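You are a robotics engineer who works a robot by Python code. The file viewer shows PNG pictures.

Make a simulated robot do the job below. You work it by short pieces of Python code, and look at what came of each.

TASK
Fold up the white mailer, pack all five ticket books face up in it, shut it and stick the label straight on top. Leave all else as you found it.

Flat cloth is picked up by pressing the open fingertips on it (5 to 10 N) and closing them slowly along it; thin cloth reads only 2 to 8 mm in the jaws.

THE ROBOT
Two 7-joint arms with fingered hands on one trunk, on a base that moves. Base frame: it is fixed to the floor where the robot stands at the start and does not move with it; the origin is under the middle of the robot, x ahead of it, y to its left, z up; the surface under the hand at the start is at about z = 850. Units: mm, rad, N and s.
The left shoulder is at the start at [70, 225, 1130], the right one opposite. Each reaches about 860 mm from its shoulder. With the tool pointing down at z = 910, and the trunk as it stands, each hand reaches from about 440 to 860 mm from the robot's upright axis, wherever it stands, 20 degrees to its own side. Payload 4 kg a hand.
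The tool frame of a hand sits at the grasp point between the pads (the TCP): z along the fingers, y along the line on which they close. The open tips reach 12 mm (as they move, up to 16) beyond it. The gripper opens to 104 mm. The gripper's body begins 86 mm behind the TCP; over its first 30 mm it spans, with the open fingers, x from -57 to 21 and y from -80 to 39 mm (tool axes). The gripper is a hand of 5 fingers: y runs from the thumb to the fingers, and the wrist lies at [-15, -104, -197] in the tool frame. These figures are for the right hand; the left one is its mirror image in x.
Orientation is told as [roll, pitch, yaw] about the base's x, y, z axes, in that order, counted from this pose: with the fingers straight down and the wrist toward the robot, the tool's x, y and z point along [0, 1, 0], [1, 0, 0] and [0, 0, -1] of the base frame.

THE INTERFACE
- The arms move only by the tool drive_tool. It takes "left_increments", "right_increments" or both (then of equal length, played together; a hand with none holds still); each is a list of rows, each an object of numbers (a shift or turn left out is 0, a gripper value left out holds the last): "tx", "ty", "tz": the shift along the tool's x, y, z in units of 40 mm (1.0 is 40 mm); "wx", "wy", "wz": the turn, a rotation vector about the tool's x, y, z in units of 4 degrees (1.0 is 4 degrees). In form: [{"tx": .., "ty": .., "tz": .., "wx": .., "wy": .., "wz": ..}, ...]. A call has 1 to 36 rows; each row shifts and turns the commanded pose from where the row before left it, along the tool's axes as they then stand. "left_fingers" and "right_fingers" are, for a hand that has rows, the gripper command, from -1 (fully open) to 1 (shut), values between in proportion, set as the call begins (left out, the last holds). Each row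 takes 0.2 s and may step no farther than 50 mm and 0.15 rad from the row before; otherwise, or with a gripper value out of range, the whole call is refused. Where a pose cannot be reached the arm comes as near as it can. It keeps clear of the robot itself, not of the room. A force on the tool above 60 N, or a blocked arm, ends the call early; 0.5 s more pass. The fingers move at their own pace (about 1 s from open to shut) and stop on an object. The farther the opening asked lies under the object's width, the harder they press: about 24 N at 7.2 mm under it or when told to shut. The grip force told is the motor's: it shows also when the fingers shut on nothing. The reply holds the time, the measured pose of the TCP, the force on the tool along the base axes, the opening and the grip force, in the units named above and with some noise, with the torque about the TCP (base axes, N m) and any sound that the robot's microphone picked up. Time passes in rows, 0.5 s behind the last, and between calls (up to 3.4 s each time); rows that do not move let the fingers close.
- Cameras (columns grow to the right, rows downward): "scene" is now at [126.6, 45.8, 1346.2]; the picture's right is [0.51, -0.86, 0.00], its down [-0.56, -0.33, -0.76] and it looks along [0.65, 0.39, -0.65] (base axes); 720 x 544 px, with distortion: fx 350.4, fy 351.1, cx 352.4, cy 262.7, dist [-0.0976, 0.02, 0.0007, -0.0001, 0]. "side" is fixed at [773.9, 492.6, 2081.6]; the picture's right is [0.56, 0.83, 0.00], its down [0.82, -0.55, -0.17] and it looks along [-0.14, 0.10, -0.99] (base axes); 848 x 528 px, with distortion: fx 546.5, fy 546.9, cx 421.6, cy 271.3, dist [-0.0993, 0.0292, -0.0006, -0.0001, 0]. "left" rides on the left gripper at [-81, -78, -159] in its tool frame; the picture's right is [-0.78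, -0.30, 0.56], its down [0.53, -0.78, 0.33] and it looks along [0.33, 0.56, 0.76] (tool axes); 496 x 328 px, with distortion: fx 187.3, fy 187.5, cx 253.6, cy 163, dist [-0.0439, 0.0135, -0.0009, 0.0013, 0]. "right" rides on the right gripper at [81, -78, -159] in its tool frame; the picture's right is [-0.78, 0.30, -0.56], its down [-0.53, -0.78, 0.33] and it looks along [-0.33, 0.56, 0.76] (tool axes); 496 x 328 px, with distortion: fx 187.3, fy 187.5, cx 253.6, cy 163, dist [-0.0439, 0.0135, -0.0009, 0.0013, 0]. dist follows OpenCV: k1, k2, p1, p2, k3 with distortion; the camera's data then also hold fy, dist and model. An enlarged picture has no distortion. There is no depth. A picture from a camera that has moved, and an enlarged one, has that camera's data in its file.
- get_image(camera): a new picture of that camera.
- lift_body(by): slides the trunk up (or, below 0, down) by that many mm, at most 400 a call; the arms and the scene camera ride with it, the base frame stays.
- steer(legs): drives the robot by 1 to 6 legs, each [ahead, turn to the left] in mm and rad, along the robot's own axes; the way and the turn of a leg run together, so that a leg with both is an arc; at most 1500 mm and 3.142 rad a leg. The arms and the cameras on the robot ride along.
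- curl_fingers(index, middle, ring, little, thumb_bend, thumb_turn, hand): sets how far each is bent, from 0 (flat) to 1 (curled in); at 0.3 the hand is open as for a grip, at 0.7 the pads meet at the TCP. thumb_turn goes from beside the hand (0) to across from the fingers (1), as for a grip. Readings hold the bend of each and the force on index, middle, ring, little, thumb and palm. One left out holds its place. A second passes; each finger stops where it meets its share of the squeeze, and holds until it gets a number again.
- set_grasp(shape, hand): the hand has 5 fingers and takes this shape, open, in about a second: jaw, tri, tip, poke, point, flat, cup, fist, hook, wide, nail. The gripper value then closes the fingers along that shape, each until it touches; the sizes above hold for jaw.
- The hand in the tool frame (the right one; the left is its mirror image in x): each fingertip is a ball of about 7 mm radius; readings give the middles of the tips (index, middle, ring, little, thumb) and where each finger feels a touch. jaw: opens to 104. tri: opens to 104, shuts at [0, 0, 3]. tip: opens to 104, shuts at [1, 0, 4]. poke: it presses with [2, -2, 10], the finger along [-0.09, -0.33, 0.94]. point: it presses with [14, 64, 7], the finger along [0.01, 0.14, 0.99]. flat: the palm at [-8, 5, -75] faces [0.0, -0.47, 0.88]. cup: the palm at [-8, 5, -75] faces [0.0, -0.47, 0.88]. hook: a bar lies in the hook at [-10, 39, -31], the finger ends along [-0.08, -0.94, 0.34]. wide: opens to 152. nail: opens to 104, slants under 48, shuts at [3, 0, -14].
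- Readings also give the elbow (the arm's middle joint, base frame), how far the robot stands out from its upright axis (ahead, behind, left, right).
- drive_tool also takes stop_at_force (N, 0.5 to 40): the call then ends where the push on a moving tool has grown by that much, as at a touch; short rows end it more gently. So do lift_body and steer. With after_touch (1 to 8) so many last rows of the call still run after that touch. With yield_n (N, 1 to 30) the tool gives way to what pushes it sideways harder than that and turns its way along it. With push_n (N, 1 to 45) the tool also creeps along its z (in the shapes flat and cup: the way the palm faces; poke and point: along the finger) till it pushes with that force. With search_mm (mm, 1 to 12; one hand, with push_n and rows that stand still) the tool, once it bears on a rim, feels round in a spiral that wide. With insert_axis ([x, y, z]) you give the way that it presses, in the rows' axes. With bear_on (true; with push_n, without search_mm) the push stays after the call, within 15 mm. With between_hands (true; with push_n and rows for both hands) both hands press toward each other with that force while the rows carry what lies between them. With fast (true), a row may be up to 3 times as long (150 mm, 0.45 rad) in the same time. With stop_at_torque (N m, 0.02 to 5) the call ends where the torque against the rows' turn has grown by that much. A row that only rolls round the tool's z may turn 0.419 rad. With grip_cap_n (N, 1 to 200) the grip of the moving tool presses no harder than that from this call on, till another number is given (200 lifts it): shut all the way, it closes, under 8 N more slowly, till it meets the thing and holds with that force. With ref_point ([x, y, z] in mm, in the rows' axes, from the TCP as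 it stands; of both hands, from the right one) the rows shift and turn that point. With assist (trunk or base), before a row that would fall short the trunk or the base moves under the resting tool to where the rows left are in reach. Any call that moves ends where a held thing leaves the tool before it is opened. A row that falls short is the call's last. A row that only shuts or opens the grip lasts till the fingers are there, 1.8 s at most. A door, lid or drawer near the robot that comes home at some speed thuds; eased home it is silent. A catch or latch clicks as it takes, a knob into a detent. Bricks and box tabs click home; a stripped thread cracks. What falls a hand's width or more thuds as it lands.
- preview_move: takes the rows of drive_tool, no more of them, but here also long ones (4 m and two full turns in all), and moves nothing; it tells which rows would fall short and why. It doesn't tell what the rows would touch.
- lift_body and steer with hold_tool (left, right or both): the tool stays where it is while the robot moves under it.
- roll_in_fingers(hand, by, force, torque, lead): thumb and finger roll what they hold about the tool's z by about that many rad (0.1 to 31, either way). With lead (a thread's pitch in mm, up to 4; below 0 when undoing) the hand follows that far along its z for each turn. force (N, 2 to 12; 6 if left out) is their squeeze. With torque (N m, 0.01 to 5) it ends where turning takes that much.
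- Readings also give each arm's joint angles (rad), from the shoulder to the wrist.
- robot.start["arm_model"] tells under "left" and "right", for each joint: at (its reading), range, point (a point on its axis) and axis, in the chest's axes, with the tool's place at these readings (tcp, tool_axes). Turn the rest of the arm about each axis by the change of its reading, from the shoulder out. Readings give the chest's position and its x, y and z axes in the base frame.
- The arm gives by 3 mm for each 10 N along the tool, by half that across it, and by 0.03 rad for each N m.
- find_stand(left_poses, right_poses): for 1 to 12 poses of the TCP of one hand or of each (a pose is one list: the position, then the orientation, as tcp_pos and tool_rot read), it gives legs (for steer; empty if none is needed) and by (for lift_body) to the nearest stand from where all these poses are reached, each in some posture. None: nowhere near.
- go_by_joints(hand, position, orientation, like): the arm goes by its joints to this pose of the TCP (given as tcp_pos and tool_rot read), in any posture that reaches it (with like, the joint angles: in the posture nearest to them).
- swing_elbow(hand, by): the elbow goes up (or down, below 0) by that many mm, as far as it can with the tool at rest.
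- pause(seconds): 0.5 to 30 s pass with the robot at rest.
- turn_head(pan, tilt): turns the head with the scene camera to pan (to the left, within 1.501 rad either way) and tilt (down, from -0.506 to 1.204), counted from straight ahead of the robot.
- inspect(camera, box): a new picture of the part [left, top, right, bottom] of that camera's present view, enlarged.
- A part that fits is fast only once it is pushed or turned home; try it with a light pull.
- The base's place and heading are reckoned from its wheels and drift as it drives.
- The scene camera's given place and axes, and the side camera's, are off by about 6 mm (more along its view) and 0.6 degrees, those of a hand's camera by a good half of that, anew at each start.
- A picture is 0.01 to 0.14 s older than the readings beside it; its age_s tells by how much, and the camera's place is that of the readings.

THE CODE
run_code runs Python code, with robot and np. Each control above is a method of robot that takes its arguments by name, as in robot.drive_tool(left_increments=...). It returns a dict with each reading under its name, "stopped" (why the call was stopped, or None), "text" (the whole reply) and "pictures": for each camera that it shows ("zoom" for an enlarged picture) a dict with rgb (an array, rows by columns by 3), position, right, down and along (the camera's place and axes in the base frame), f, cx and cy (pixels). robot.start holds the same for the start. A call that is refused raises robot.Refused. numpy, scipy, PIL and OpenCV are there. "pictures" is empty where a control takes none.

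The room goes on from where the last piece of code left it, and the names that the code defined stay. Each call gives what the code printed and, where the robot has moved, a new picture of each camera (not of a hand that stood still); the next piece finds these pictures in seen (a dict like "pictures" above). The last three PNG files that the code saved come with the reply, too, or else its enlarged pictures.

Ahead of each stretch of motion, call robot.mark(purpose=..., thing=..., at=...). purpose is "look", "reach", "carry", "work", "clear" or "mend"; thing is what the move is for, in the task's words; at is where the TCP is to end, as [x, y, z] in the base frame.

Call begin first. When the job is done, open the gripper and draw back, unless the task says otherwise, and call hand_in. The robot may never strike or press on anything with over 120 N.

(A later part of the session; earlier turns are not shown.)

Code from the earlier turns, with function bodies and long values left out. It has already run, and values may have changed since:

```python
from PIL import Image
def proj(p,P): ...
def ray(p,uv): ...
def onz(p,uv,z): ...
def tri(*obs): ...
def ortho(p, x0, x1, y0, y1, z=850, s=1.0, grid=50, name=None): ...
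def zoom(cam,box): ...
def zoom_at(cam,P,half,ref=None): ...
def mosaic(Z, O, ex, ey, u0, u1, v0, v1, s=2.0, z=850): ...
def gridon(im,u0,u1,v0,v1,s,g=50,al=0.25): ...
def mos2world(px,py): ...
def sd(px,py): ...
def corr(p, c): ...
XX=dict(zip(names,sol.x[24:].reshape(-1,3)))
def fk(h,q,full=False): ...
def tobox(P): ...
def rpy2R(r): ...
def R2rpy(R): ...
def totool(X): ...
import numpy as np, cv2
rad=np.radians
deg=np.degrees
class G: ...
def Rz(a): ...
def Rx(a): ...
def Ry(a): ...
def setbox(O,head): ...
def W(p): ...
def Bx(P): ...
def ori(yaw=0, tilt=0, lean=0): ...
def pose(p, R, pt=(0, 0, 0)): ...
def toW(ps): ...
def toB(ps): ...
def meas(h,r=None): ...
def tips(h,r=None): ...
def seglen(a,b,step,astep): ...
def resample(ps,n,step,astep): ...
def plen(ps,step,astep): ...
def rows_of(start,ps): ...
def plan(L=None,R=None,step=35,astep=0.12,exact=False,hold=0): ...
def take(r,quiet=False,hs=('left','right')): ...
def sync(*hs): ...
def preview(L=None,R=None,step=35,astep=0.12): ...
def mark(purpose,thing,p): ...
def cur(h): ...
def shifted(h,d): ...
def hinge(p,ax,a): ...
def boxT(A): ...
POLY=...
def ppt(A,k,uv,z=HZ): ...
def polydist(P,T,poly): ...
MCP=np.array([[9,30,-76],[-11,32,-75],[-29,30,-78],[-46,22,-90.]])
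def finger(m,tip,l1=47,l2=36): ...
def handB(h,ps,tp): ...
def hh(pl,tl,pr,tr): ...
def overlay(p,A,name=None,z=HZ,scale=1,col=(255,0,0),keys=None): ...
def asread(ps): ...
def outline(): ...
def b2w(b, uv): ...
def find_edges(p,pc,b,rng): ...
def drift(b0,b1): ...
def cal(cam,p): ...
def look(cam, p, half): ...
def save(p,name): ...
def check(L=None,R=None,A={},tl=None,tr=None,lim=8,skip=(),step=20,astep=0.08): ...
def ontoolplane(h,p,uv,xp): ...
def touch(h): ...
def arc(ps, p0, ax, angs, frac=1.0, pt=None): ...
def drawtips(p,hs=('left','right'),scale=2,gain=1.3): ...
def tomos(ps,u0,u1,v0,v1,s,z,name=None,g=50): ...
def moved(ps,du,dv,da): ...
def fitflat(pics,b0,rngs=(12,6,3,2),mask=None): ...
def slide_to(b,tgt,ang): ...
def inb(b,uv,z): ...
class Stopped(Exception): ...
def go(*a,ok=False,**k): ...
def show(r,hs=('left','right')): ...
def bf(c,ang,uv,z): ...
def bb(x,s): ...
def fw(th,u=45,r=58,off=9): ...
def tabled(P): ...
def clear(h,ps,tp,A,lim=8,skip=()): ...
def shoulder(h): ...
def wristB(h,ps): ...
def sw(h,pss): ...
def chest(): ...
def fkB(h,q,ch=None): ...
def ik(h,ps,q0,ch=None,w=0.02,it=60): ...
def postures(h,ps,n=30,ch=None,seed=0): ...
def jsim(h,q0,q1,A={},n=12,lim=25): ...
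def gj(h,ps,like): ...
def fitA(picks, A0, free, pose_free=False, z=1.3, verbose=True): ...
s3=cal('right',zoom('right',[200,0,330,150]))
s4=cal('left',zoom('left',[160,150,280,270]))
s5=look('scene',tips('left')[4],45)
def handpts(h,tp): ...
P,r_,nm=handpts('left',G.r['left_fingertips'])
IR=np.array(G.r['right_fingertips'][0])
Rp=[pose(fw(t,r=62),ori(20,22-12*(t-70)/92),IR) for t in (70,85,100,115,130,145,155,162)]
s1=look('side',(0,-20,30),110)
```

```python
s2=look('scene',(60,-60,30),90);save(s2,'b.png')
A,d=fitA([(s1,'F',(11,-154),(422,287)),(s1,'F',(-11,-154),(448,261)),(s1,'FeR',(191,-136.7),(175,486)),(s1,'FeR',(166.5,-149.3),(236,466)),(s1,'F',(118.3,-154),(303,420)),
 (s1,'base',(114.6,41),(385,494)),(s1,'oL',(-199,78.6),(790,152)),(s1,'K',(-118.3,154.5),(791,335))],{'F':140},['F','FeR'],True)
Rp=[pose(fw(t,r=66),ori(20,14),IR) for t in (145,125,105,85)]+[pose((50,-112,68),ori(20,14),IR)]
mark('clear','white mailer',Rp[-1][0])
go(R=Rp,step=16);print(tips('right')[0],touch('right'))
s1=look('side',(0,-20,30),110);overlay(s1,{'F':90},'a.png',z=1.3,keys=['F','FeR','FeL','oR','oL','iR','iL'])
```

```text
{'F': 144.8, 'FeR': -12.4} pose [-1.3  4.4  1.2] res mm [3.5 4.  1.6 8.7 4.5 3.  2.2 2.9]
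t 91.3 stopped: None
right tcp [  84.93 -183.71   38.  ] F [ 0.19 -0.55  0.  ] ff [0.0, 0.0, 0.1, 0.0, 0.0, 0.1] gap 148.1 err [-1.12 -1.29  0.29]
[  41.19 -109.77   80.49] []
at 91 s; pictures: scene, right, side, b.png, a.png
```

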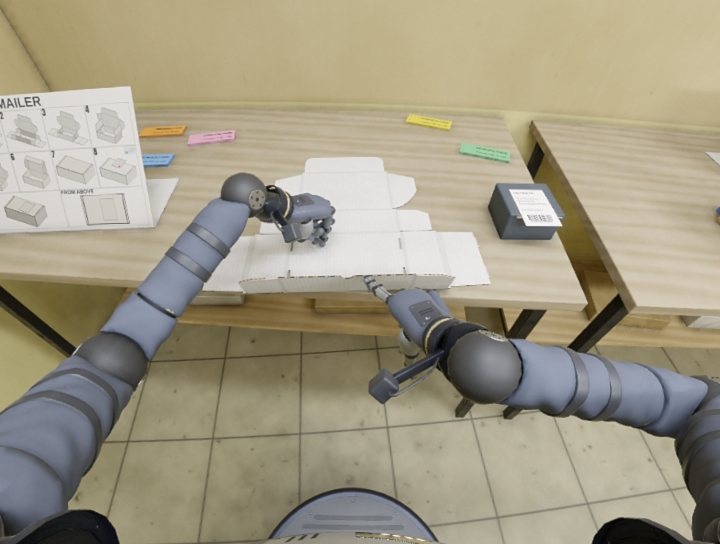

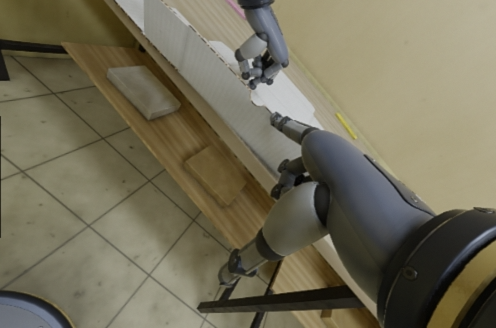

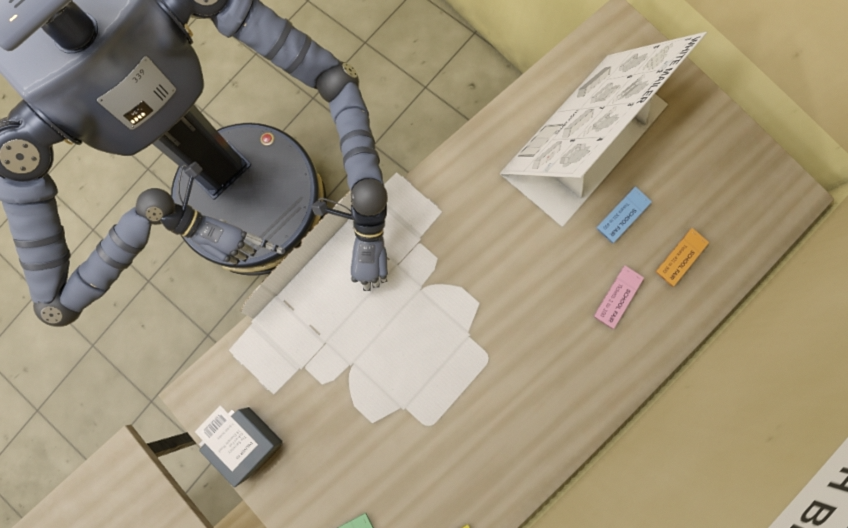

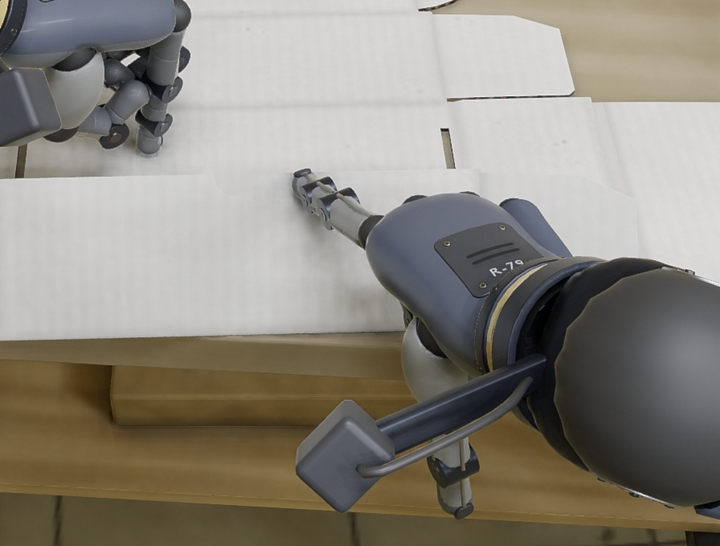

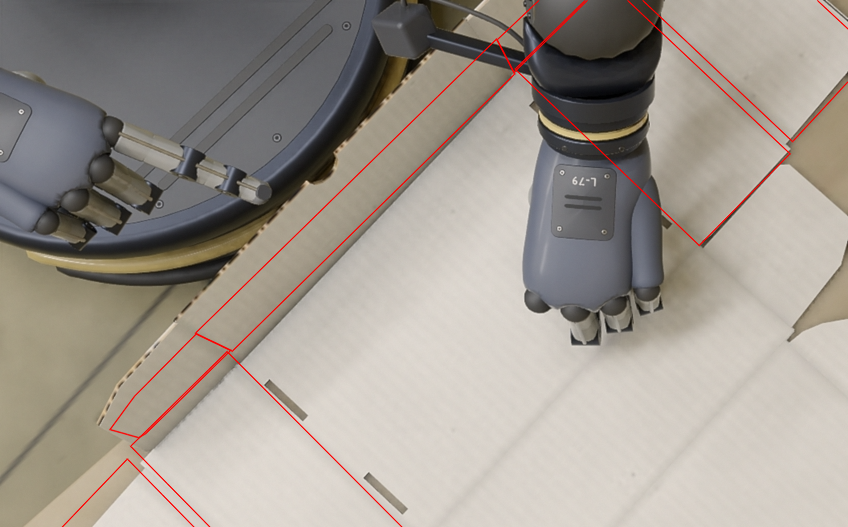

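```python
ZT=852.7
def refit(rngs=(10,5,3,2),mask=lambda e:e[:,1]>-76,centre=(0,90,0),half=215):
    pic=look('side',centre,half)
    b=fitflat([pic],[G.O[0],G.O[1],ZT,G.head],rngs=rngs,mask=mask);print('moved',Bx(b[:3])[:2],b[3]-G.head)
    setbox((b[0],b[1],850),b[3]);return pic
pic=refit()
A,d=fitA([(s1,'F',(11,-154),(312,181)),(s1,'F',(-11,-154),(336,157)),(s1,'FeR',(191,-136.7),(99,422)),(s1,'FeR',(166.5,-149.3),(119,381)),(s1,'F',(118.3,-154),(178,321))],{'F':72},['F','FeR'])
print('edge',Bx(G.edge),'robot',Bx([*G.r['robot x, y, heading'][:2],850]),deg(G.r['robot x, y, heading'][2])-G.head)
tomos([pic],-470,470,-150,400,1.1,0,'a.png')
print(G.r['right_fingertips'],G.r['right_bend'])
```

```text
fit [511.29 431.41 852.7   13.85] 140 0.18109537645447918
moved [0.36 4.56] 2.000759535696817
{'F': 73.9, 'FeR': -3.2} pose [0 0 0] res mm [2.1 0.9 2.  3.2 1.6]
edge [[-402.29  -40.44    0.  ]
 [ 395.34 -115.52    0.  ]] robot [  -5.01 -594.98    0.  ] -2.6726318380843406
[[15.8, 92.3, -20.4], [-8.5, -2.9, -46.7], [-25.8, -7.0, -56.2], [-35.9, -7.8, -61.2], [0.2, -69.1, -1.6]] [0.02, 0.93, 0.95, 0.96, 0.23, 0.96]
at 91 s; pictures: a.png
```

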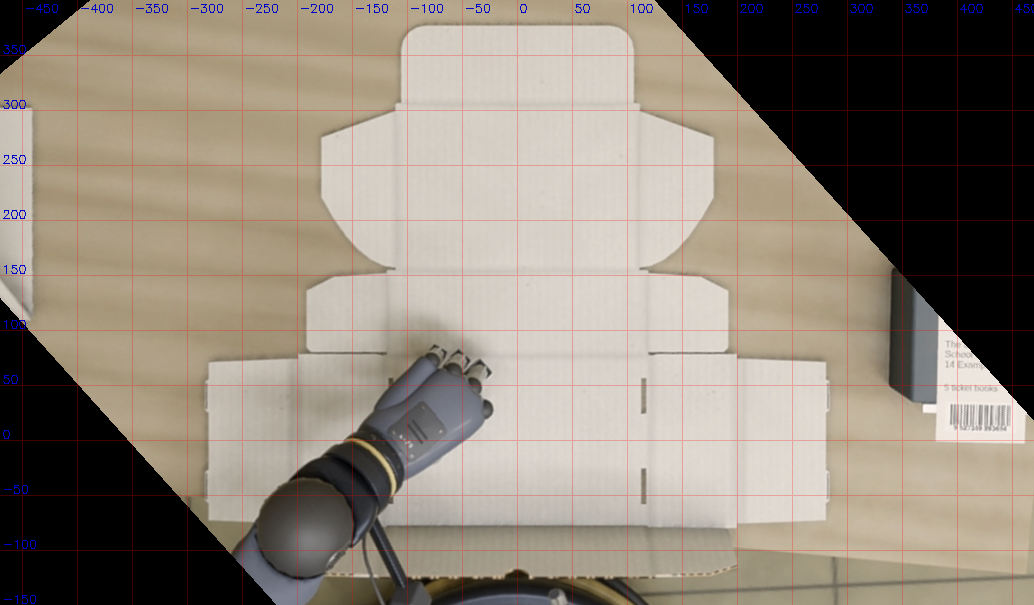

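```python
sync()
A={'F':73}
mark('reach','white mailer',(270,40,110))
take(robot.curl_fingers(hand='right',index=0.11,thumb_bend=1.0),hs=('right',));sync('right')
print(G.r['right_fingertips'],G.r['right_bend'])
IR=np.array(G.r['right_fingertips'][0])
Lp=[shifted('left',(0,0,45)),pose((-45,-10,120),ori(-20,10))]
Rp=[pose((110,-125,105),ori(30,8),IR),pose((215,-60,115),ori(50,3),IR),pose((215,30,105),ori(62,0),IR)]
check(Lp,Rp,A,lim=15);print(sw('right',Rp));preview(Lp,Rp)
```

```text
t 92.6 stopped: None
right tcp [  78.14 -191.15   37.8 ] F [ 0.15 -0.65 -0.3 ] ff [0.1, 0.1, 0.0, 0.1, 0.1, 0.0] gap 42.8 err [ 0.19 -0.05 -0.2 ]
[[10.2, 85.6, -11.8], [-8.5, -2.9, -46.7], [-25.8, -7.0, -56.2], [-36.1, -8.2, -62.4], [12.2, 28.6, -22.8]] [0.1, 0.93, 0.95, 0.96, 0.93, 0.93]
18 hands (142.9, 'cam', 'index2', 0) [(('right', 'indexT', 'F'), (11.9, 0)), (('left', 'indexT', 'base'), (13.4, 0))]
[248, 404, 530]
11 rows: every row is in reach
left fingertips at the last pose, as now bent (base frame): [[485.0, 471.0, 957.0], [481.0, 483.0, 1004.0], [479.0, 499.0, 1011.0], [477.0, 511.0, 1017.0], [482.0, 468.0, 998.0]]
right fingertips at the last pose, as now bent (base frame): [[593.0, 229.0, 955.0], [589.0, 139.0, 991.0], [604.0, 131.0, 1000.0], [614.0, 127.0, 1006.0], [576.0, 174.0, 966.0]]
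at 93 s; pictures: scene, right, side
```

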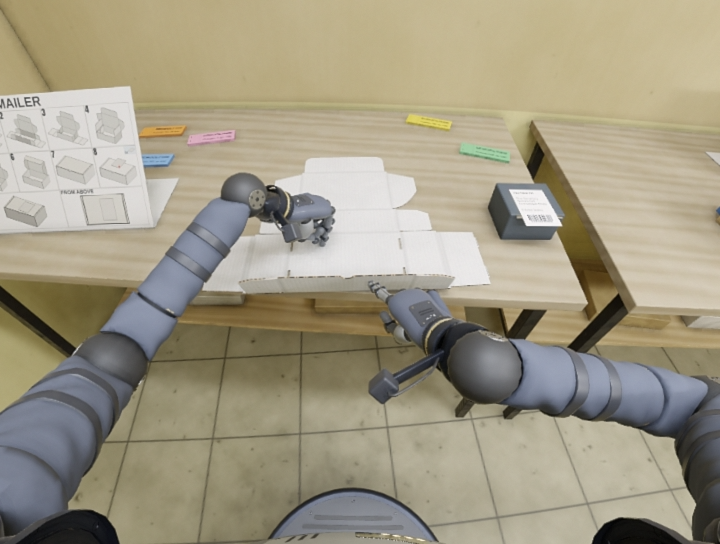

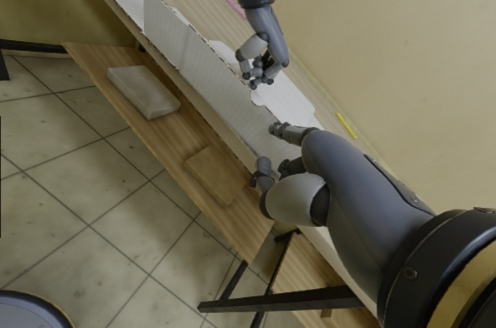

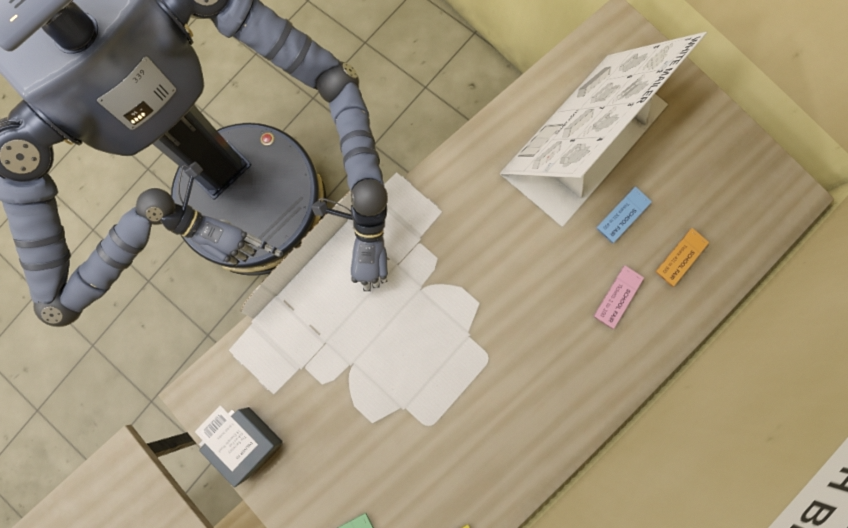

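```python
go(Lp,Rp,step=35);sync()
mark('reach','white mailer',(-45,-105,100))
take(robot.set_grasp(shape='tri',hand='left'),hs=('left',));sync()
print(G.r['left_fingertips'])
take(robot.steer(legs=[[55,0.27]],hold_tool='both'));sync()
print(Bx([*G.r['robot x, y, heading'][:2],850]),deg(G.r['robot x, y, heading'][2])-G.head,shoulder('right'),shoulder('left'))
```

```text
t 95.4 stopped: None
left tcp [-44.75  -9.46 107.5 ] F [-0.51  0.02  1.2 ] ff [0.0, 0.0, 0.0, 0.0, 0.0, 0.0] gap 0.3 err [  0.25   0.54 -12.5 ]
right tcp [296.32   0.41  93.5 ] F [-0.    0.41  0.4 ] ff [0.1, 0.0, 0.0, 0.0, 0.0, 0.0] gap 38.4 err [0.95 1.59 0.3 ]
t 96.3 stopped: None
left tcp [-46.09  -9.03 106.9 ] F [0.24 0.15 0.  ] ff [0.1, 0.1, 0.0, 0.0, 0.0, 0.1] gap 97.7 err [-1.34  0.43 -0.6 ]
[[-7.1, 56.7, 4.0], [9.5, 55.8, 4.7], [24.8, -7.7, -55.0], [35.6, -7.1, -61.2], [0.2, -55.4, 3.8]]
t 99.8 stopped: None
left tcp [-47.42  -8.18 107.9 ] F [ 0.24 -0.27 -0.7 ] ff [0.1, 0.0, 0.1, 0.0, 0.0, 0.1] gap 98.9 err [-1.34  0.84  1.  ]
right tcp [294.4    2.22  93.1 ] F [-0.05 -0.61 -0.1 ] ff [0.0, 0.0, 0.1, 0.0, 0.1, 0.0] gap 38.4 err [-0.83  1.23  0.3 ]
[ -10.45 -535.55    0.  ] 12.797228630447888 [ 194.52 -420.96  324.43] [-243.85 -522.59  324.57]
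at 100 s; pictures: scene, right, left, side
```

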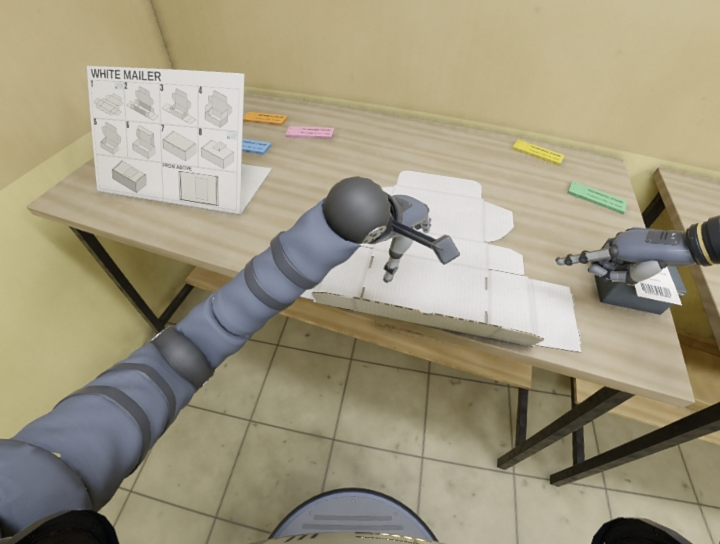

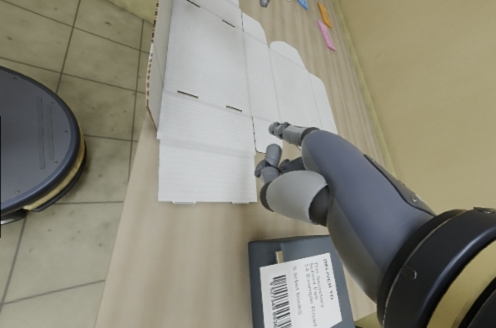

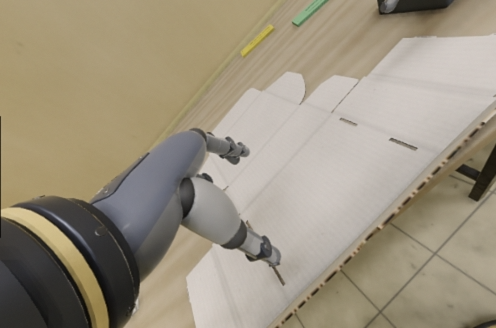

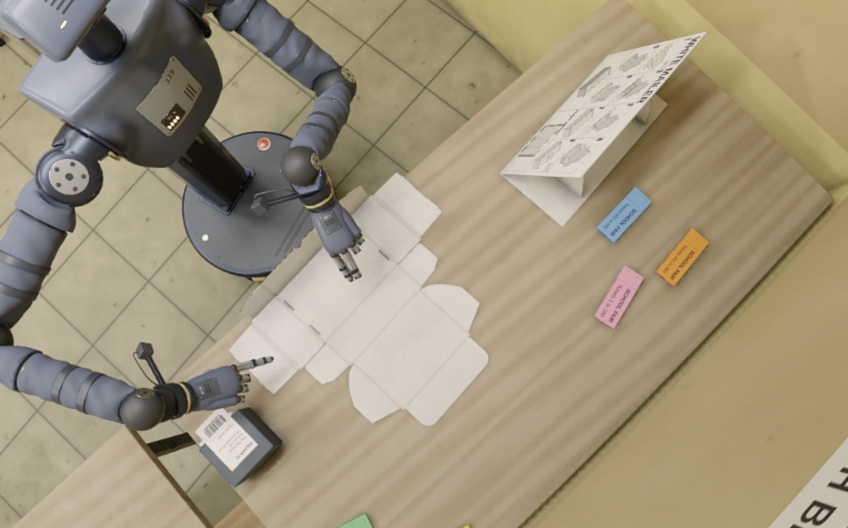

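```python
def redrift(pics,mask=lambda e:e[:,1]>-76):
    b0=np.array([G.O[0],G.O[1],ZT,G.head])
    for p in pics:
        try: b=fitflat([p],b0,rngs=(8,4,2),mask=mask);print('  ',Bx(b[:3])[:2],b[3]-G.head)
        except Exception as e: print('none')
    b=fitflat(pics,b0,rngs=(8,4,2),mask=mask);print('all',Bx(b[:3])[:2],b[3]-G.head);return b0,b
def applydrift(b0,b):
    Rd,td=drift(b0,b);G.drift=(Rd@G.drift[0],Rd@G.drift[1]+td);G.edge=G.edge@Rd.T+td;setbox((b[0],b[1],850),b[3])
pics=[cal('scene',zoom('scene',[440,190,600,360])),cal('right',zoom('right',[140,0,340,215])),cal('left',zoom('left',[200,25,496,180]))]
b0,b=redrift(pics)
Image.new('RGB',(8,8)).save('a.png')
```

```text
fit [511.27 432.3  852.7   13.94] 61 0.15523519406918387
   [-0.87  0.18] 0.08978196576375552
fit [510.76 429.28 852.7   13.78] 66 0.42709404319625577
   [ 1.95 -1.03] -0.06122016908402372
fit [511.34 433.2  852.7   13.79] 76 0.38788361872817
   [-1.73  0.48] -0.05295110268627212
fit [511.16 432.61 852.7   13.89] 163 0.37167099057175645
all [-1.19  0.16] 0.04699228608395423
at 100 s; pictures: a.png
```

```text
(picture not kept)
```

```python
applydrift(b0,b)
def onF(u,h,F=73): return ppt({'F':F},'F',(u,-77-h),1.3)
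PT=np.array([0,0,3.])
Lo=ori(0,17)
Lp=[pose(onF(-45,114)+[0,25,6],ori(-6,15),PT),pose(onF(-45,106),Lo,PT),pose(onF(-45,55),Lo,PT)]
t45=np.array([[-7,30,6],[9.5,30,6],[24.8,-7.7,-55.0],[35.6,-7.1,-61.2],[0,-30,6]])
check(Lp,None,A,tl=t45,lim=12);print(sw('left',Lp))
mark('reach','white mailer',Lp[-1][0])
go(L=Lp,lf=0.15,step=22);print(tips('left'))
mark('work','white mailer',Lp[-1][0])
go(L=[cur('left')],lf=1,hold=1,grip_cap_n=14);print(tips('left')[[0,1,4]],touch('left'),G.r['left_gripper_force'])
```

```text
8 hands (232.8, 'index2', 'indexT', 0) []
[335, 321, 346]
t 101.9 stopped: None
left tcp [-43.77 -94.93  56.6 ] F [-0.61  0.46  0.5 ] ff [0.0, 0.0, 0.0, 0.0, 0.1, 0.1] gap 44.4 err [ 1.23 -1.26  0.05]
[[ -35.75  -65.93   61.2 ]
 [ -52.36  -66.03   61.16]
 [ -68.94 -118.1   106.89]
 [ -78.99 -120.63  113.89]
 [ -43.83 -122.51   45.18]]
t 104.2 stopped: None
left tcp [-43.43 -94.81  56.4 ] F [-0.34  0.29 -0.1 ] ff [8.4, 4.2, 0.0, 0.0, 12.5, 0.0] gap 0.1 err [ 1.57 -1.14 -0.15]
[[ -34.5   -90.47   53.8 ]
 [ -52.01  -90.75   54.32]
 [ -43.3  -103.91   50.53]] ['left_touch: [[-9.0, -1.7, 4.5], [8.9, -2.7, 3.8], -, -, [-0.4, -4.4, 2.4]]'] 13.8
at 104 s; pictures: scene, left, side
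```

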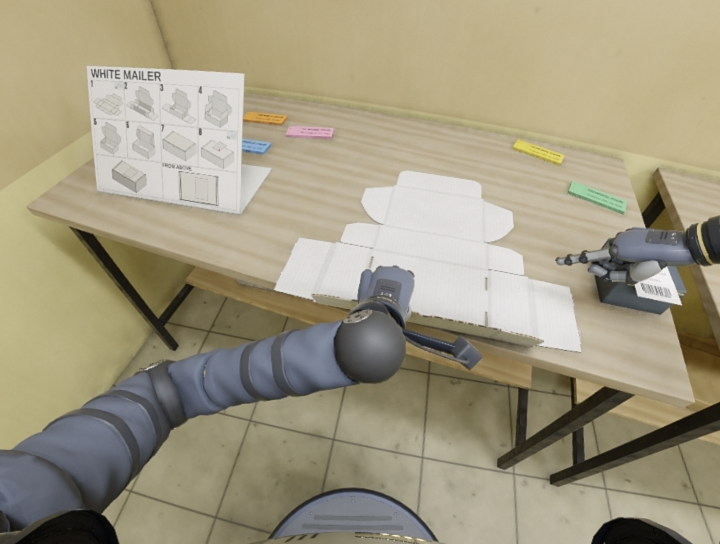

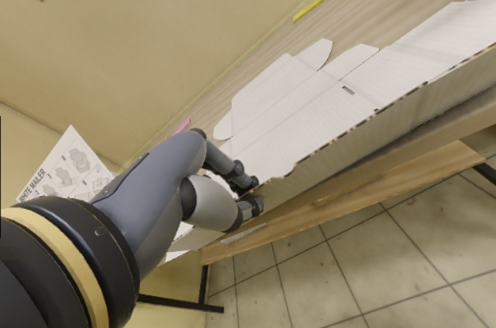

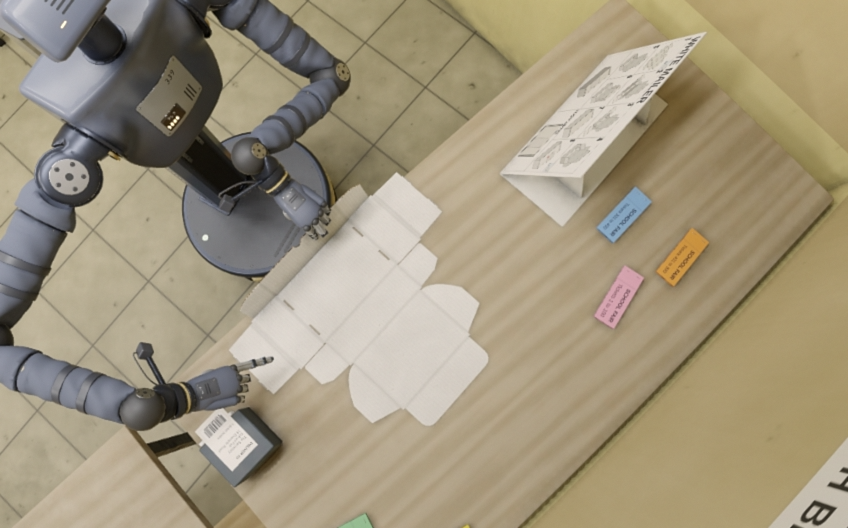

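```python
sync('left')
psL=cur('left')
newO=W((-35,-25,0));newH=G.head-5.4
wl=toW(moved(psL,-35,-25,-5.4));wmid=toW(moved((psL[0]+[0,0,4],psL[1]),-17,-13,-2.7))
setbox(newO,newH)
psL=toB(wl)
Lp=[toB(wmid)]+arc(psL,(0,377,0),(-1,0,0),[1.5,4,8,12])
IR=np.array(G.r['right_fingertips'][0])
Rp=[pose((232,120,85),ori(85,0),IR),pose((222,182,52),ori(100,0),IR)]
print(sw('left',Lp),sw('right',Rp));preview(Lp,Rp)
```

```text
[322, 303, 305, 317, 338] [528, 634]
6 rows: every row is in reach
left fingertips at the last pose, as now bent (base frame): [[405.0, 485.0, 1000.0], [403.0, 502.0, 1001.0], [385.0, 517.0, 1061.0], [382.0, 527.0, 1068.0], [391.0, 492.0, 1000.0]]
right fingertips at the last pose, as now bent (base frame): [[691.0, 266.0, 902.0], [737.0, 188.0, 937.0], [753.0, 190.0, 946.0], [764.0, 192.0, 952.0], [703.0, 218.0, 924.0]]
at 104 s; pictures: scene, side
```

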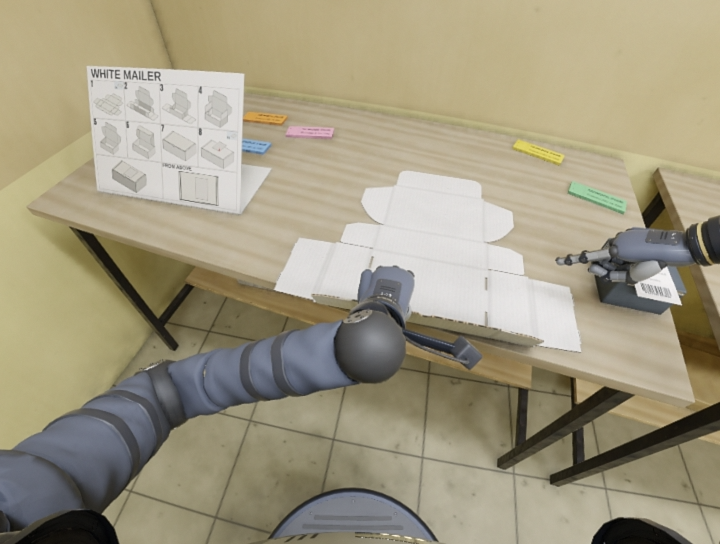

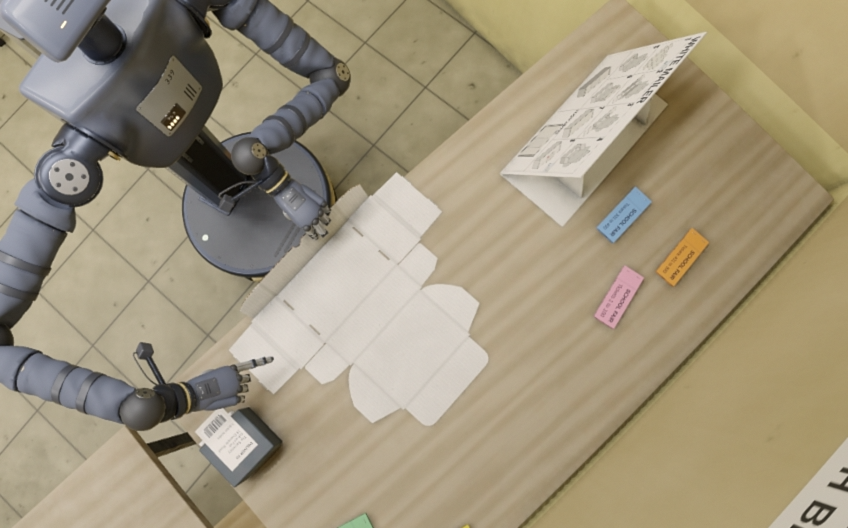

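```python
Rp=[pose((228,125,88),ori(82,0),IR),pose((212,176,50),ori(93,0),IR)]
print(sw('right',Rp))
mark('carry','white mailer',Lp[-1][0])
go(Lp,Rp,step=14,hold=1);print(tips('right')[0])
s1=look('side',(60,130,30),170);s2=look('scene',(150,150,30),70);s3=cal('right',zoom('right',[170,40,350,200]))
save(s1,'a.png');save(s2,'b.png');save(drawtips(s3),'c.png')
```

```text
[522, 606]
t 107.8 stopped: None
left tcp [-43.27 -72.29 153.9 ] F [-0.21 -0.07 -0.1 ] ff [8.4, 5.5, 0.0, 0.0, 13.7, 0.1] gap 0.1 err [0.16 0.48 0.64]
right tcp [298.71 189.27  39.4 ] F [-0.26 -0.37 -0.7 ] ff [0.0, 0.1, 0.0, 0.0, 0.1, 0.1] gap 38.4 err [ 1.76 -1.39  1.2 ]
[213.67 174.74  50.71]
at 108 s; pictures: scene, right, left, side, a.png, b.png, c.png
```

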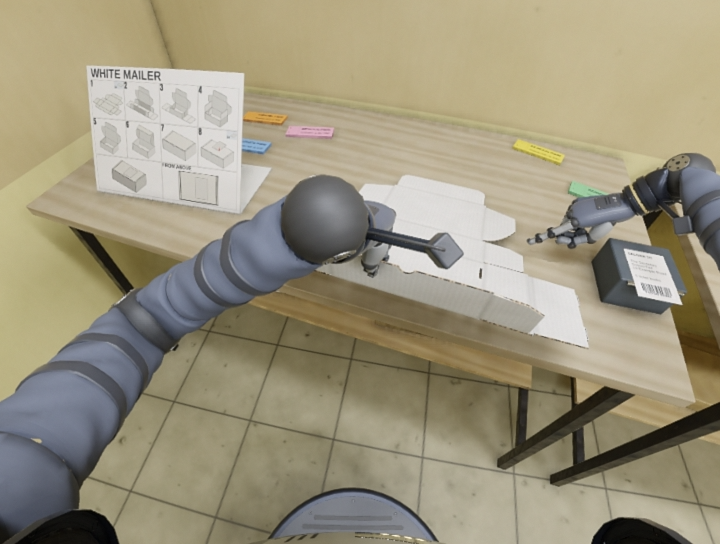

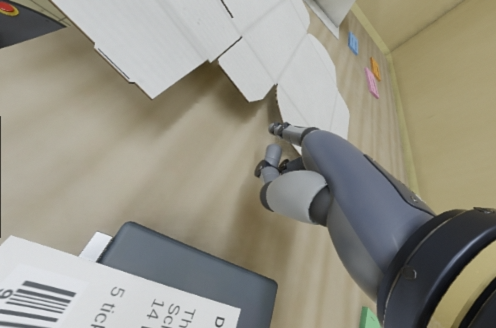

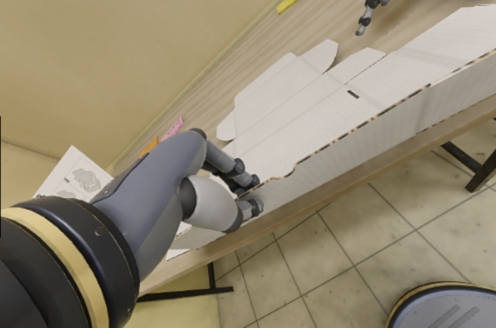

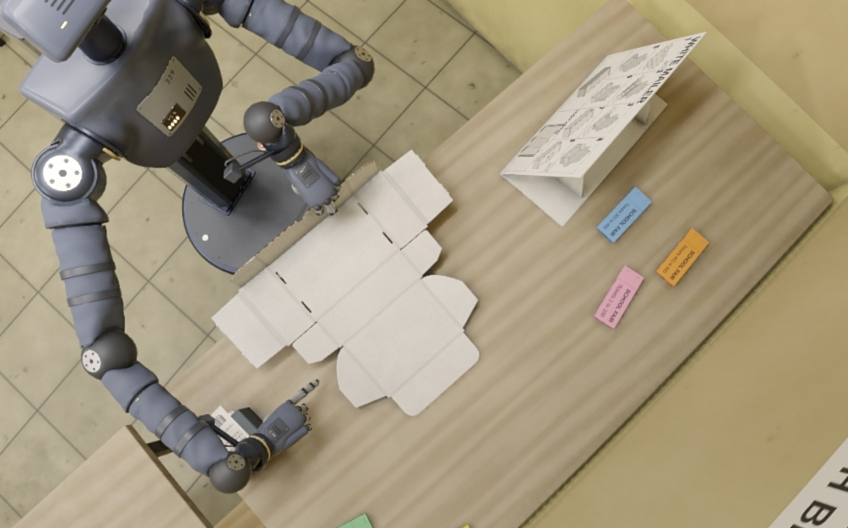

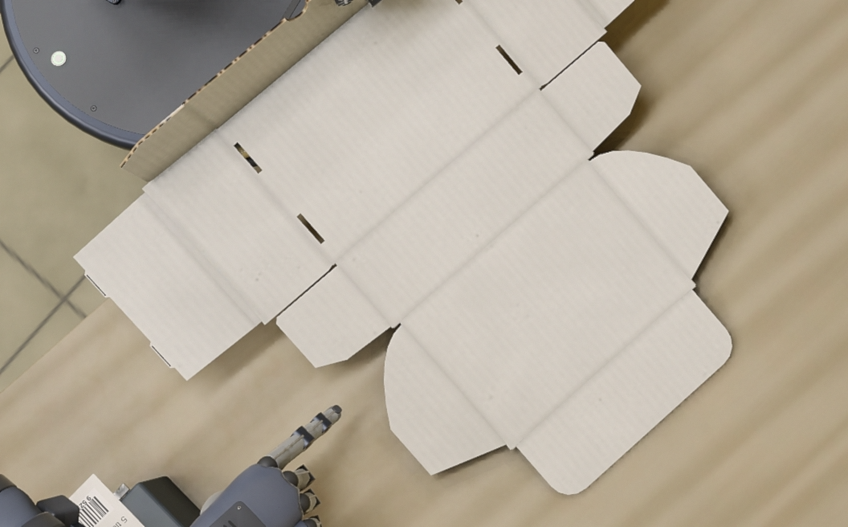

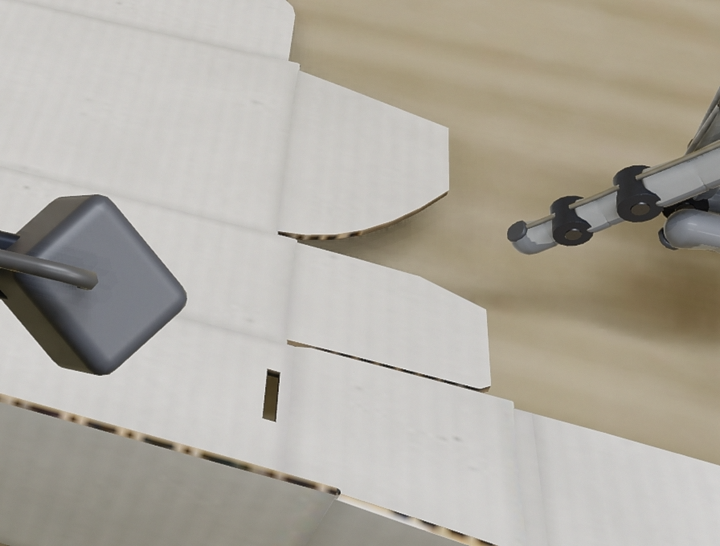

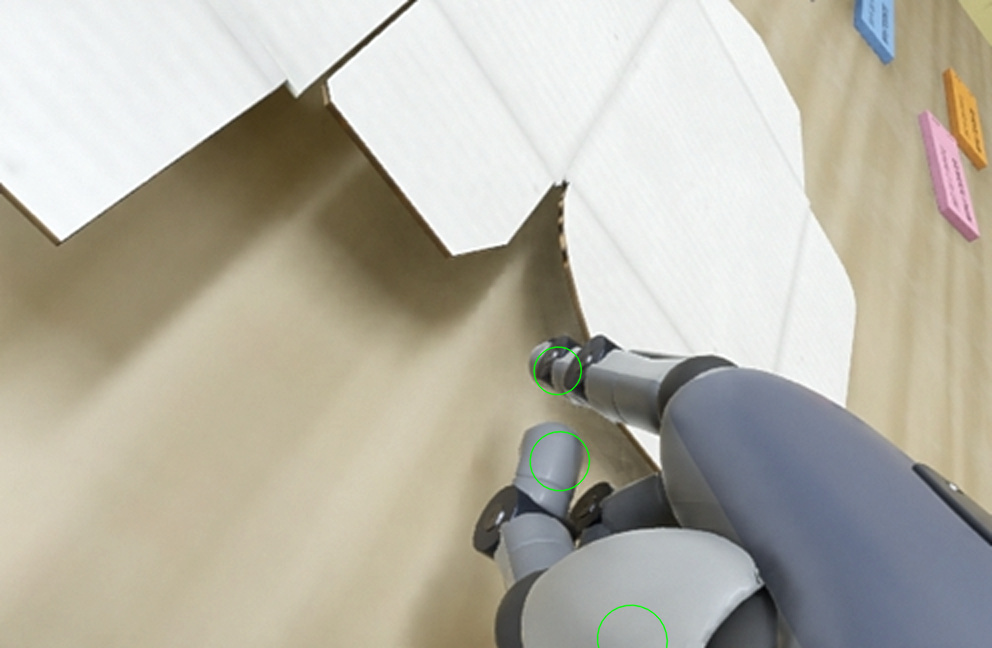

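```python
for n,o in {'Vvertex':[(s1,(398,325)),(s2,(286,235)),(s3,(282,91.5))],'flap_b':[(s1,(390,426)),(s2,(448,190))],'flap_a':[(s1,(432,475)),(s2,(448,128))],
 'ear_b':[(s1,(316,367)),(s2,(486,309)),(s3,(226.5,127))],'ear_c':[(s1,(347,360)),(s2,(421,276)),(s3,(254,122))],'wing_far':[(s1,(188,380)),(s3,(29,121))],
 'slot':[(s1,(311,228)),(s2,(271,396))],'lidR':[(s1,(512,449)),(s2,(299,63))]}.items():
    X,r=tri(*o);print(n,Bx(X),r.round(1))
print(Bx(onz(s1,[(694,288)],860)),Bx(onz(s1,[(592,158)],885)))
```

```text
Vvertex [119.18 153.95  39.71] [0.8 1.1 1.4]
flap_b [183.17 214.98  31.35] [0.6 0.6]
flap_a [185.31 271.27  19.35] [0.5 0.5]
ear_b [195.96 133.07  44.28] [1.  1.3 1.8]
ear_c [171.97 146.47  41.79] [0.9 0.8 1.4]
wing_far [283.65  65.89  53.43] [2.3 2.3]
slot [117.36  42.49  66.18] [0.4 0.4]
lidR [118.53 302.52  14.01] [0.4 0.4]
[-99.73 308.32  10.  ] [-109.79  159.9    35.  ]
at 108 s; pictures: none, as the robot has not moved
```

```python
_handpts=handpts
def handpts(h,tp):
    P,r,nm=_handpts(h,tp);s=np.array([1,1,1.]) if h=='right' else np.array([-1,1,1.]);tp=np.array(tp,float)
    ex=[];
    for i,n in enumerate(['index','middle','ring','little']):
        if tp[i][2]<-40 and tp[i][1]<15:   # curled: add the last knuckle
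            ex.append((tp[i]+[0,5,15],9,n+'2'))
    if ex: P=np.r_[P,[e[0] for e in ex]];r=np.r_[r,[e[1] for e in ex]];nm=np.r_[nm,[e[2] for e in ex]]
    return P,r,nm
lab=np.array([XX['lab_BL'],XX['lab_BR'],XX['lab_TR'],XX['lab_TL']])
G.lab0=lab   # start frame
sdp=cal('side',robot.get_image(camera='side')['pictures']['side'])
def sideB(uv,z): return Bx(onz(sdp,uv,850+z))
print('disp top',sideB([(240,408),(197,445),(235,486),(277,443)],74).round(),'label',sideB([(220,406),(196,431)],74).round())
print('card',sideB([(500,174),(563,225)],2).round(),sideB([(582,178)],267).round())
DISP=np.array([[358,75,0],[490,215,78]])
def boxd(P,B): d=np.maximum(np.maximum(B[0]-P,P-B[1]),0);return np.linalg.norm(d,axis=1)
TPR=np.array(G.r['right_fingertips']);HP=handpts('right',TPR);shR=shoulder('right')
def kpt(K,u,r,off=9): a=rad(K);return np.array([u,77+r*np.cos(a)+off*np.sin(a),1.3+r*np.sin(a)-off*np.cos(a)])
def evalR(K,u,r,y,t,l,verbose=False):
    ps=pose(kpt(K,u,r),ori(y,t,l),TPR[0]);P=HP[0]@ps[1].T+ps[0];rr=HP[1];T=boxT({'K':K,'F':73})
    far=np.linalg.norm(HP[0]-TPR[0],axis=1)>20
    ds={k:(polydist(P,T[k],POLY[k])-rr)[far] for k in ('K','KeR','flR','lid','oR','iR')}
    ds['table']=(P[:,2]-rr)[far];ds['disp']=(boxd(P,DISP)-rr)[far]-8
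    ds['reach']=np.array([625-np.linalg.norm(wristB('right',ps)-shR)])
    if verbose: return {k:(round(float(d.min()),1),str(HP[2][far][d.argmin()]) if k!='reach' else '') for k,d in ds.items() if d.min()<15}
    return min(d.min() for d in ds.values())
for K in (15,25,35,50,70,90,110,133):
    for u in (125,100):
        best=max((evalR(K,u,r,y,t,l)-0.02*abs(l)-0.02*abs(y-95),r,y,t,l) for r in (80,) for y in (75,85,95,105) for t in (0,10,20,30,40) for l in (-20,0,20))
        print(K,u,np.round(best,1),evalR(K,u,*best[1:],True))
```

```text
disp top [[359. 110.  74.]
 [476. 107.  74.]
 [470. 223.  74.]
 [347. 216.  74.]] label [[388.  78.  74.]
 [460.  84.  74.]]
card [[-416.   98.    2.]
 [-439.  286.    2.]] [-431.  250.  267.]
15 125 [ 3.5 80.  85.   0.   0. ] {'KeR': (5.0, 'index2'), 'flR': (3.7, 'index2')}
15 100 [  1.3  80.   75.    0.  -20. ] {'K': (2.1, 'index2'), 'KeR': (2.7, 'index2'), 'flR': (3.8, 'index2'), 'lid': (3.0, 'index2')}
25 125 [  3.5  80.   95.    0.  -20. ] {'KeR': (4.4, 'index2'), 'flR': (3.9, 'index2')}
25 100 [  1.9  80.   75.    0.  -20. ] {'K': (2.7, 'index2'), 'KeR': (3.7, 'index2'), 'flR': (3.0, 'index2'), 'lid': (3.3, 'index2')}
35 125 [  4.4  80.   75.    0.  -20. ] {'KeR': (5.2, 'index2'), 'flR': (5.3, 'index2')}
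35 100 [  1.8  80.   75.    0.  -20. ] {'K': (3.5, 'index2'), 'KeR': (5.1, 'index2'), 'flR': (2.6, 'index2'), 'lid': (3.2, 'index2')}
50 125 [  2.2  80.   75.   10.  -20. ] {'KeR': (4.9, 'index2'), 'flR': (3.0, 'index2')}
50 100 [ -0.9  80.   75.   10.  -20. ] {'K': (2.3, 'index2'), 'KeR': (3.9, 'middle1'), 'flR': (-0.1, 'index2'), 'lid': (2.0, 'index2')}
70 125 [ 3.8 80.  95.  20.  20. ] {'KeR': (14.8, 'index2'), 'flR': (4.2, 'index2'), 'reach': (4.9, '')}
70 100 [ 3.4 80.  95.  20.  20. ] {'K': (11.7, 'index2'), 'KeR': (13.2, 'th2'), 'flR': (3.8, 'index2'), 'lid': (7.5, 'index2'), 'reach': (7.8, '')}
90 125 [ 10.6  80.  105.   10.   20. ] {'flR': (11.2, 'index2'), 'reach': (14.0, '')}
90 100 [ 10.6  80.  105.   10.   20. ] {'flR': (11.2, 'index2'), 'lid': (12.2, 'index2')}
110 125 [ 15.7  80.  105.   20.   20. ] {}
110 100 [ 15.5  80.  105.    0.   20. ] {}
133 125 [ 19.9  80.  105.    0.   20. ] {}
133 100 [ 19.4  80.  105.    0.   20. ] {}
at 108 s; pictures: none, as the robot has not moved
```

```python
_handpts2=handpts
def handpts(h,tp):
    P,r,nm=_handpts2(h,tp);s=np.array([1,1,1.]) if h=='right' else np.array([-1,1,1.]);tp=np.array(tp,float);ex=[]
    for i,n in enumerate(['index','middle','ring','little']):
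        q=P[nm==n+'2'][0];e=(tp[i]-q)/np.linalg.norm(tp[i]-q)
        ex+=[(tp[i]-k*e,7.3,n+'3') for k in (4,8,12)]
    return np.r_[P,[e[0] for e in ex]],np.r_[r,[e[1] for e in ex]],np.r_[nm,[e[2] for e in ex]]
HP=handpts('right',TPR);DISP=np.array([[347,85,0],[485,222,76]])
def evalR(K,u,r,y,t,l,off=9,verbose=False):
    ps=pose(kpt(K,u,r,off),ori(y,t,l),TPR[0]);P=HP[0]@ps[1].T+ps[0];rr=HP[1];T=boxT({'K':K,'F':73})
    fing=np.char.startswith(HP[2],'index')
    ds={k:(polydist(P,T[k],POLY[k])-rr)+np.where(fing,6,0) for k in ('K','KeR','flR','lid','oR','iR')}
    ds['table']=(P[:,2]-rr)+np.where(fing,4,0);ds['disp']=(boxd(P,DISP)-rr)-8
    ds['reach']=np.array([628-np.linalg.norm(wristB('right',ps)-shR)])
    if verbose: return {k:(round(float(d.min()),1),str(HP[2][d.argmin()]) if k!='reach' else '') for k,d in ds.items() if d.min()<10}
    return min(d.min() for d in ds.values())
for K in (15,25,35,50,70,90,110,133):
    for u in (128,100):
        best=max((evalR(K,u,r,y,t,l)-0.02*abs(l)-0.02*abs(y-95),r,y,t,l) for r in (80,) for y in (85,95,105,115) for t in (0,10,20,30,40) for l in (-20,0,20,40))
        print(K,u,np.round(best,1),evalR(K,u,*best[1:],verbose=True))
```

```text
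15 128 [  3.5  80.  105.    0.  -20. ] {'KeR': (4.2, 'index2'), 'flR': (4.1, 'index2')}
15 100 [ -2.8  80.   85.    0.  -20. ] {'K': (-1.7, 'index2'), 'KeR': (5.7, 'index2'), 'flR': (0.1, 'index2'), 'lid': (-2.2, 'index2')}
25 128 [  3.5  80.   95.   10.  -20. ] {'KeR': (3.9, 'index2'), 'flR': (5.1, 'index2')}
25 100 [ -2.7  80.   85.    0.  -20. ] {'K': (-0.2, 'index2'), 'KeR': (6.9, 'index2'), 'flR': (-0.7, 'index2'), 'lid': (-2.1, 'index2')}
35 128 [  3.6  80.   95.   10.  -20. ] {'KeR': (5.4, 'index2'), 'flR': (4.0, 'index2')}
35 100 [ -3.6  80.   85.    0.  -20. ] {'K': (1.4, 'index2'), 'KeR': (8.4, 'index2'), 'flR': (-3.0, 'ring1'), 'lid': (-2.4, 'index2')}
50 128 [ 4.3 80.  95.  20.   0. ] {'KeR': (8.5, 'indexT'), 'flR': (4.3, 'index2')}
50 100 [-4.1 80.  85.  20.   0. ] {'K': (4.7, 'index2'), 'KeR': (-3.0, 'th2'), 'flR': (-3.9, 'palm'), 'lid': (0.7, 'index2')}
70 128 [ 7. 80. 95. 20. 20.] {'KeR': (8.6, 'indexT'), 'flR': (7.9, 'indexT'), 'reach': (7.4, '')}
70 100 [ 6.5 80.  95.  20.  20. ] {'K': (7.3, 'indexT'), 'flR': (7.7, 'index2'), 'lid': (6.9, 'indexT')}
90 128 [  7.8  80.  105.   10.    0. ] {'KeR': (8.7, 'indexT'), 'flR': (8.0, 'indexT')}
90 100 [  6.8  80.  105.   30.    0. ] {'K': (7.4, 'indexT'), 'flR': (8.9, 'index2'), 'lid': (7.0, 'indexT')}
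110 128 [ 8.1 80.  95.   0.   0. ] {'KeR': (8.8, 'indexT'), 'flR': (8.1, 'indexT')}
110 100 [ 7.1 80.  95.  20.   0. ] {'K': (7.5, 'indexT'), 'KeR': (7.6, 'th2'), 'flR': (8.9, 'index2'), 'lid': (7.1, 'indexT')}
133 128 [ 8.2 80.  95.   0.   0. ] {'KeR': (8.9, 'indexT'), 'flR': (8.2, 'indexT')}
133 100 [ 7.2 80.  95.  20.   0. ] {'K': (7.6, 'indexT'), 'KeR': (7.6, 'th2'), 'lid': (7.2, 'indexT')}
at 108 s; pictures: none, as the robot has not moved
```

```python
sync('right');IR=np.array(G.r['right_fingertips'][0])
Rp=[pose((178,168,20),ori(98,2,-8),IR),pose((150,162,13),ori(100,3,-10),IR),pose((121,156,12),ori(100,3,-10),IR)]
print(sw('right',Rp),clear('right',Rp[-1],G.r['right_fingertips'],{},lim=14,skip=list(POLY)))
mark('reach','white mailer',Rp[-1][0])
go(R=Rp,step=16);print(tips('right')[0],touch('right'))
Lp=arc(psL,(0,377,0),(-1,0,0),[8,4,0.4])
mark('carry','white mailer',Lp[-1][0])
go(L=Lp,step=16,hold=1);print(tips('right')[0],touch('right'),G.r['right_finger forces'])
s1=look('side',(60,130,10),170);overlay(s1,{'F':73},'a.png',z=2.7);s3=cal('right',zoom('right',[210,70,330,190]));save(drawtips(s3),'c.png')
```

```text
[591, 584, 575] {('indexT', 'table'): 5.0, ('index3', 'table'): 7.5, ('index2', 'table'): 12.7}
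t 109.6 stopped: None
right tcp [202.01 183.59  -2.5 ] F [ 0.1  -0.01  0.  ] ff [1.0, 0.0, 0.0, 0.0, 0.1, 0.0] gap 38.2 err [-0.57  0.92 -0.18]
[120.4  157.15  12.06] ['right_touch: [[11.1, 64.6, -38.7], -, -, -, -]']
t 111.7 stopped: None
left tcp [-45.36 -94.43  60.7 ] F [-1.09 -0.54  0.4 ] ff [10.5, 3.4, 0.0, 0.0, 14.5, 0.0] gap 0.1 err [-1.93 -0.02  1.01]
[117.07 157.66  18.53] ['right_touch: [[11.1, 73.0, -37.3], -, -, -, -]'] [2.9, 0.0, 0.0, 0.1, 0.0, 0.1]
at 112 s; pictures: scene, right, left, side, a.png, c.png
```

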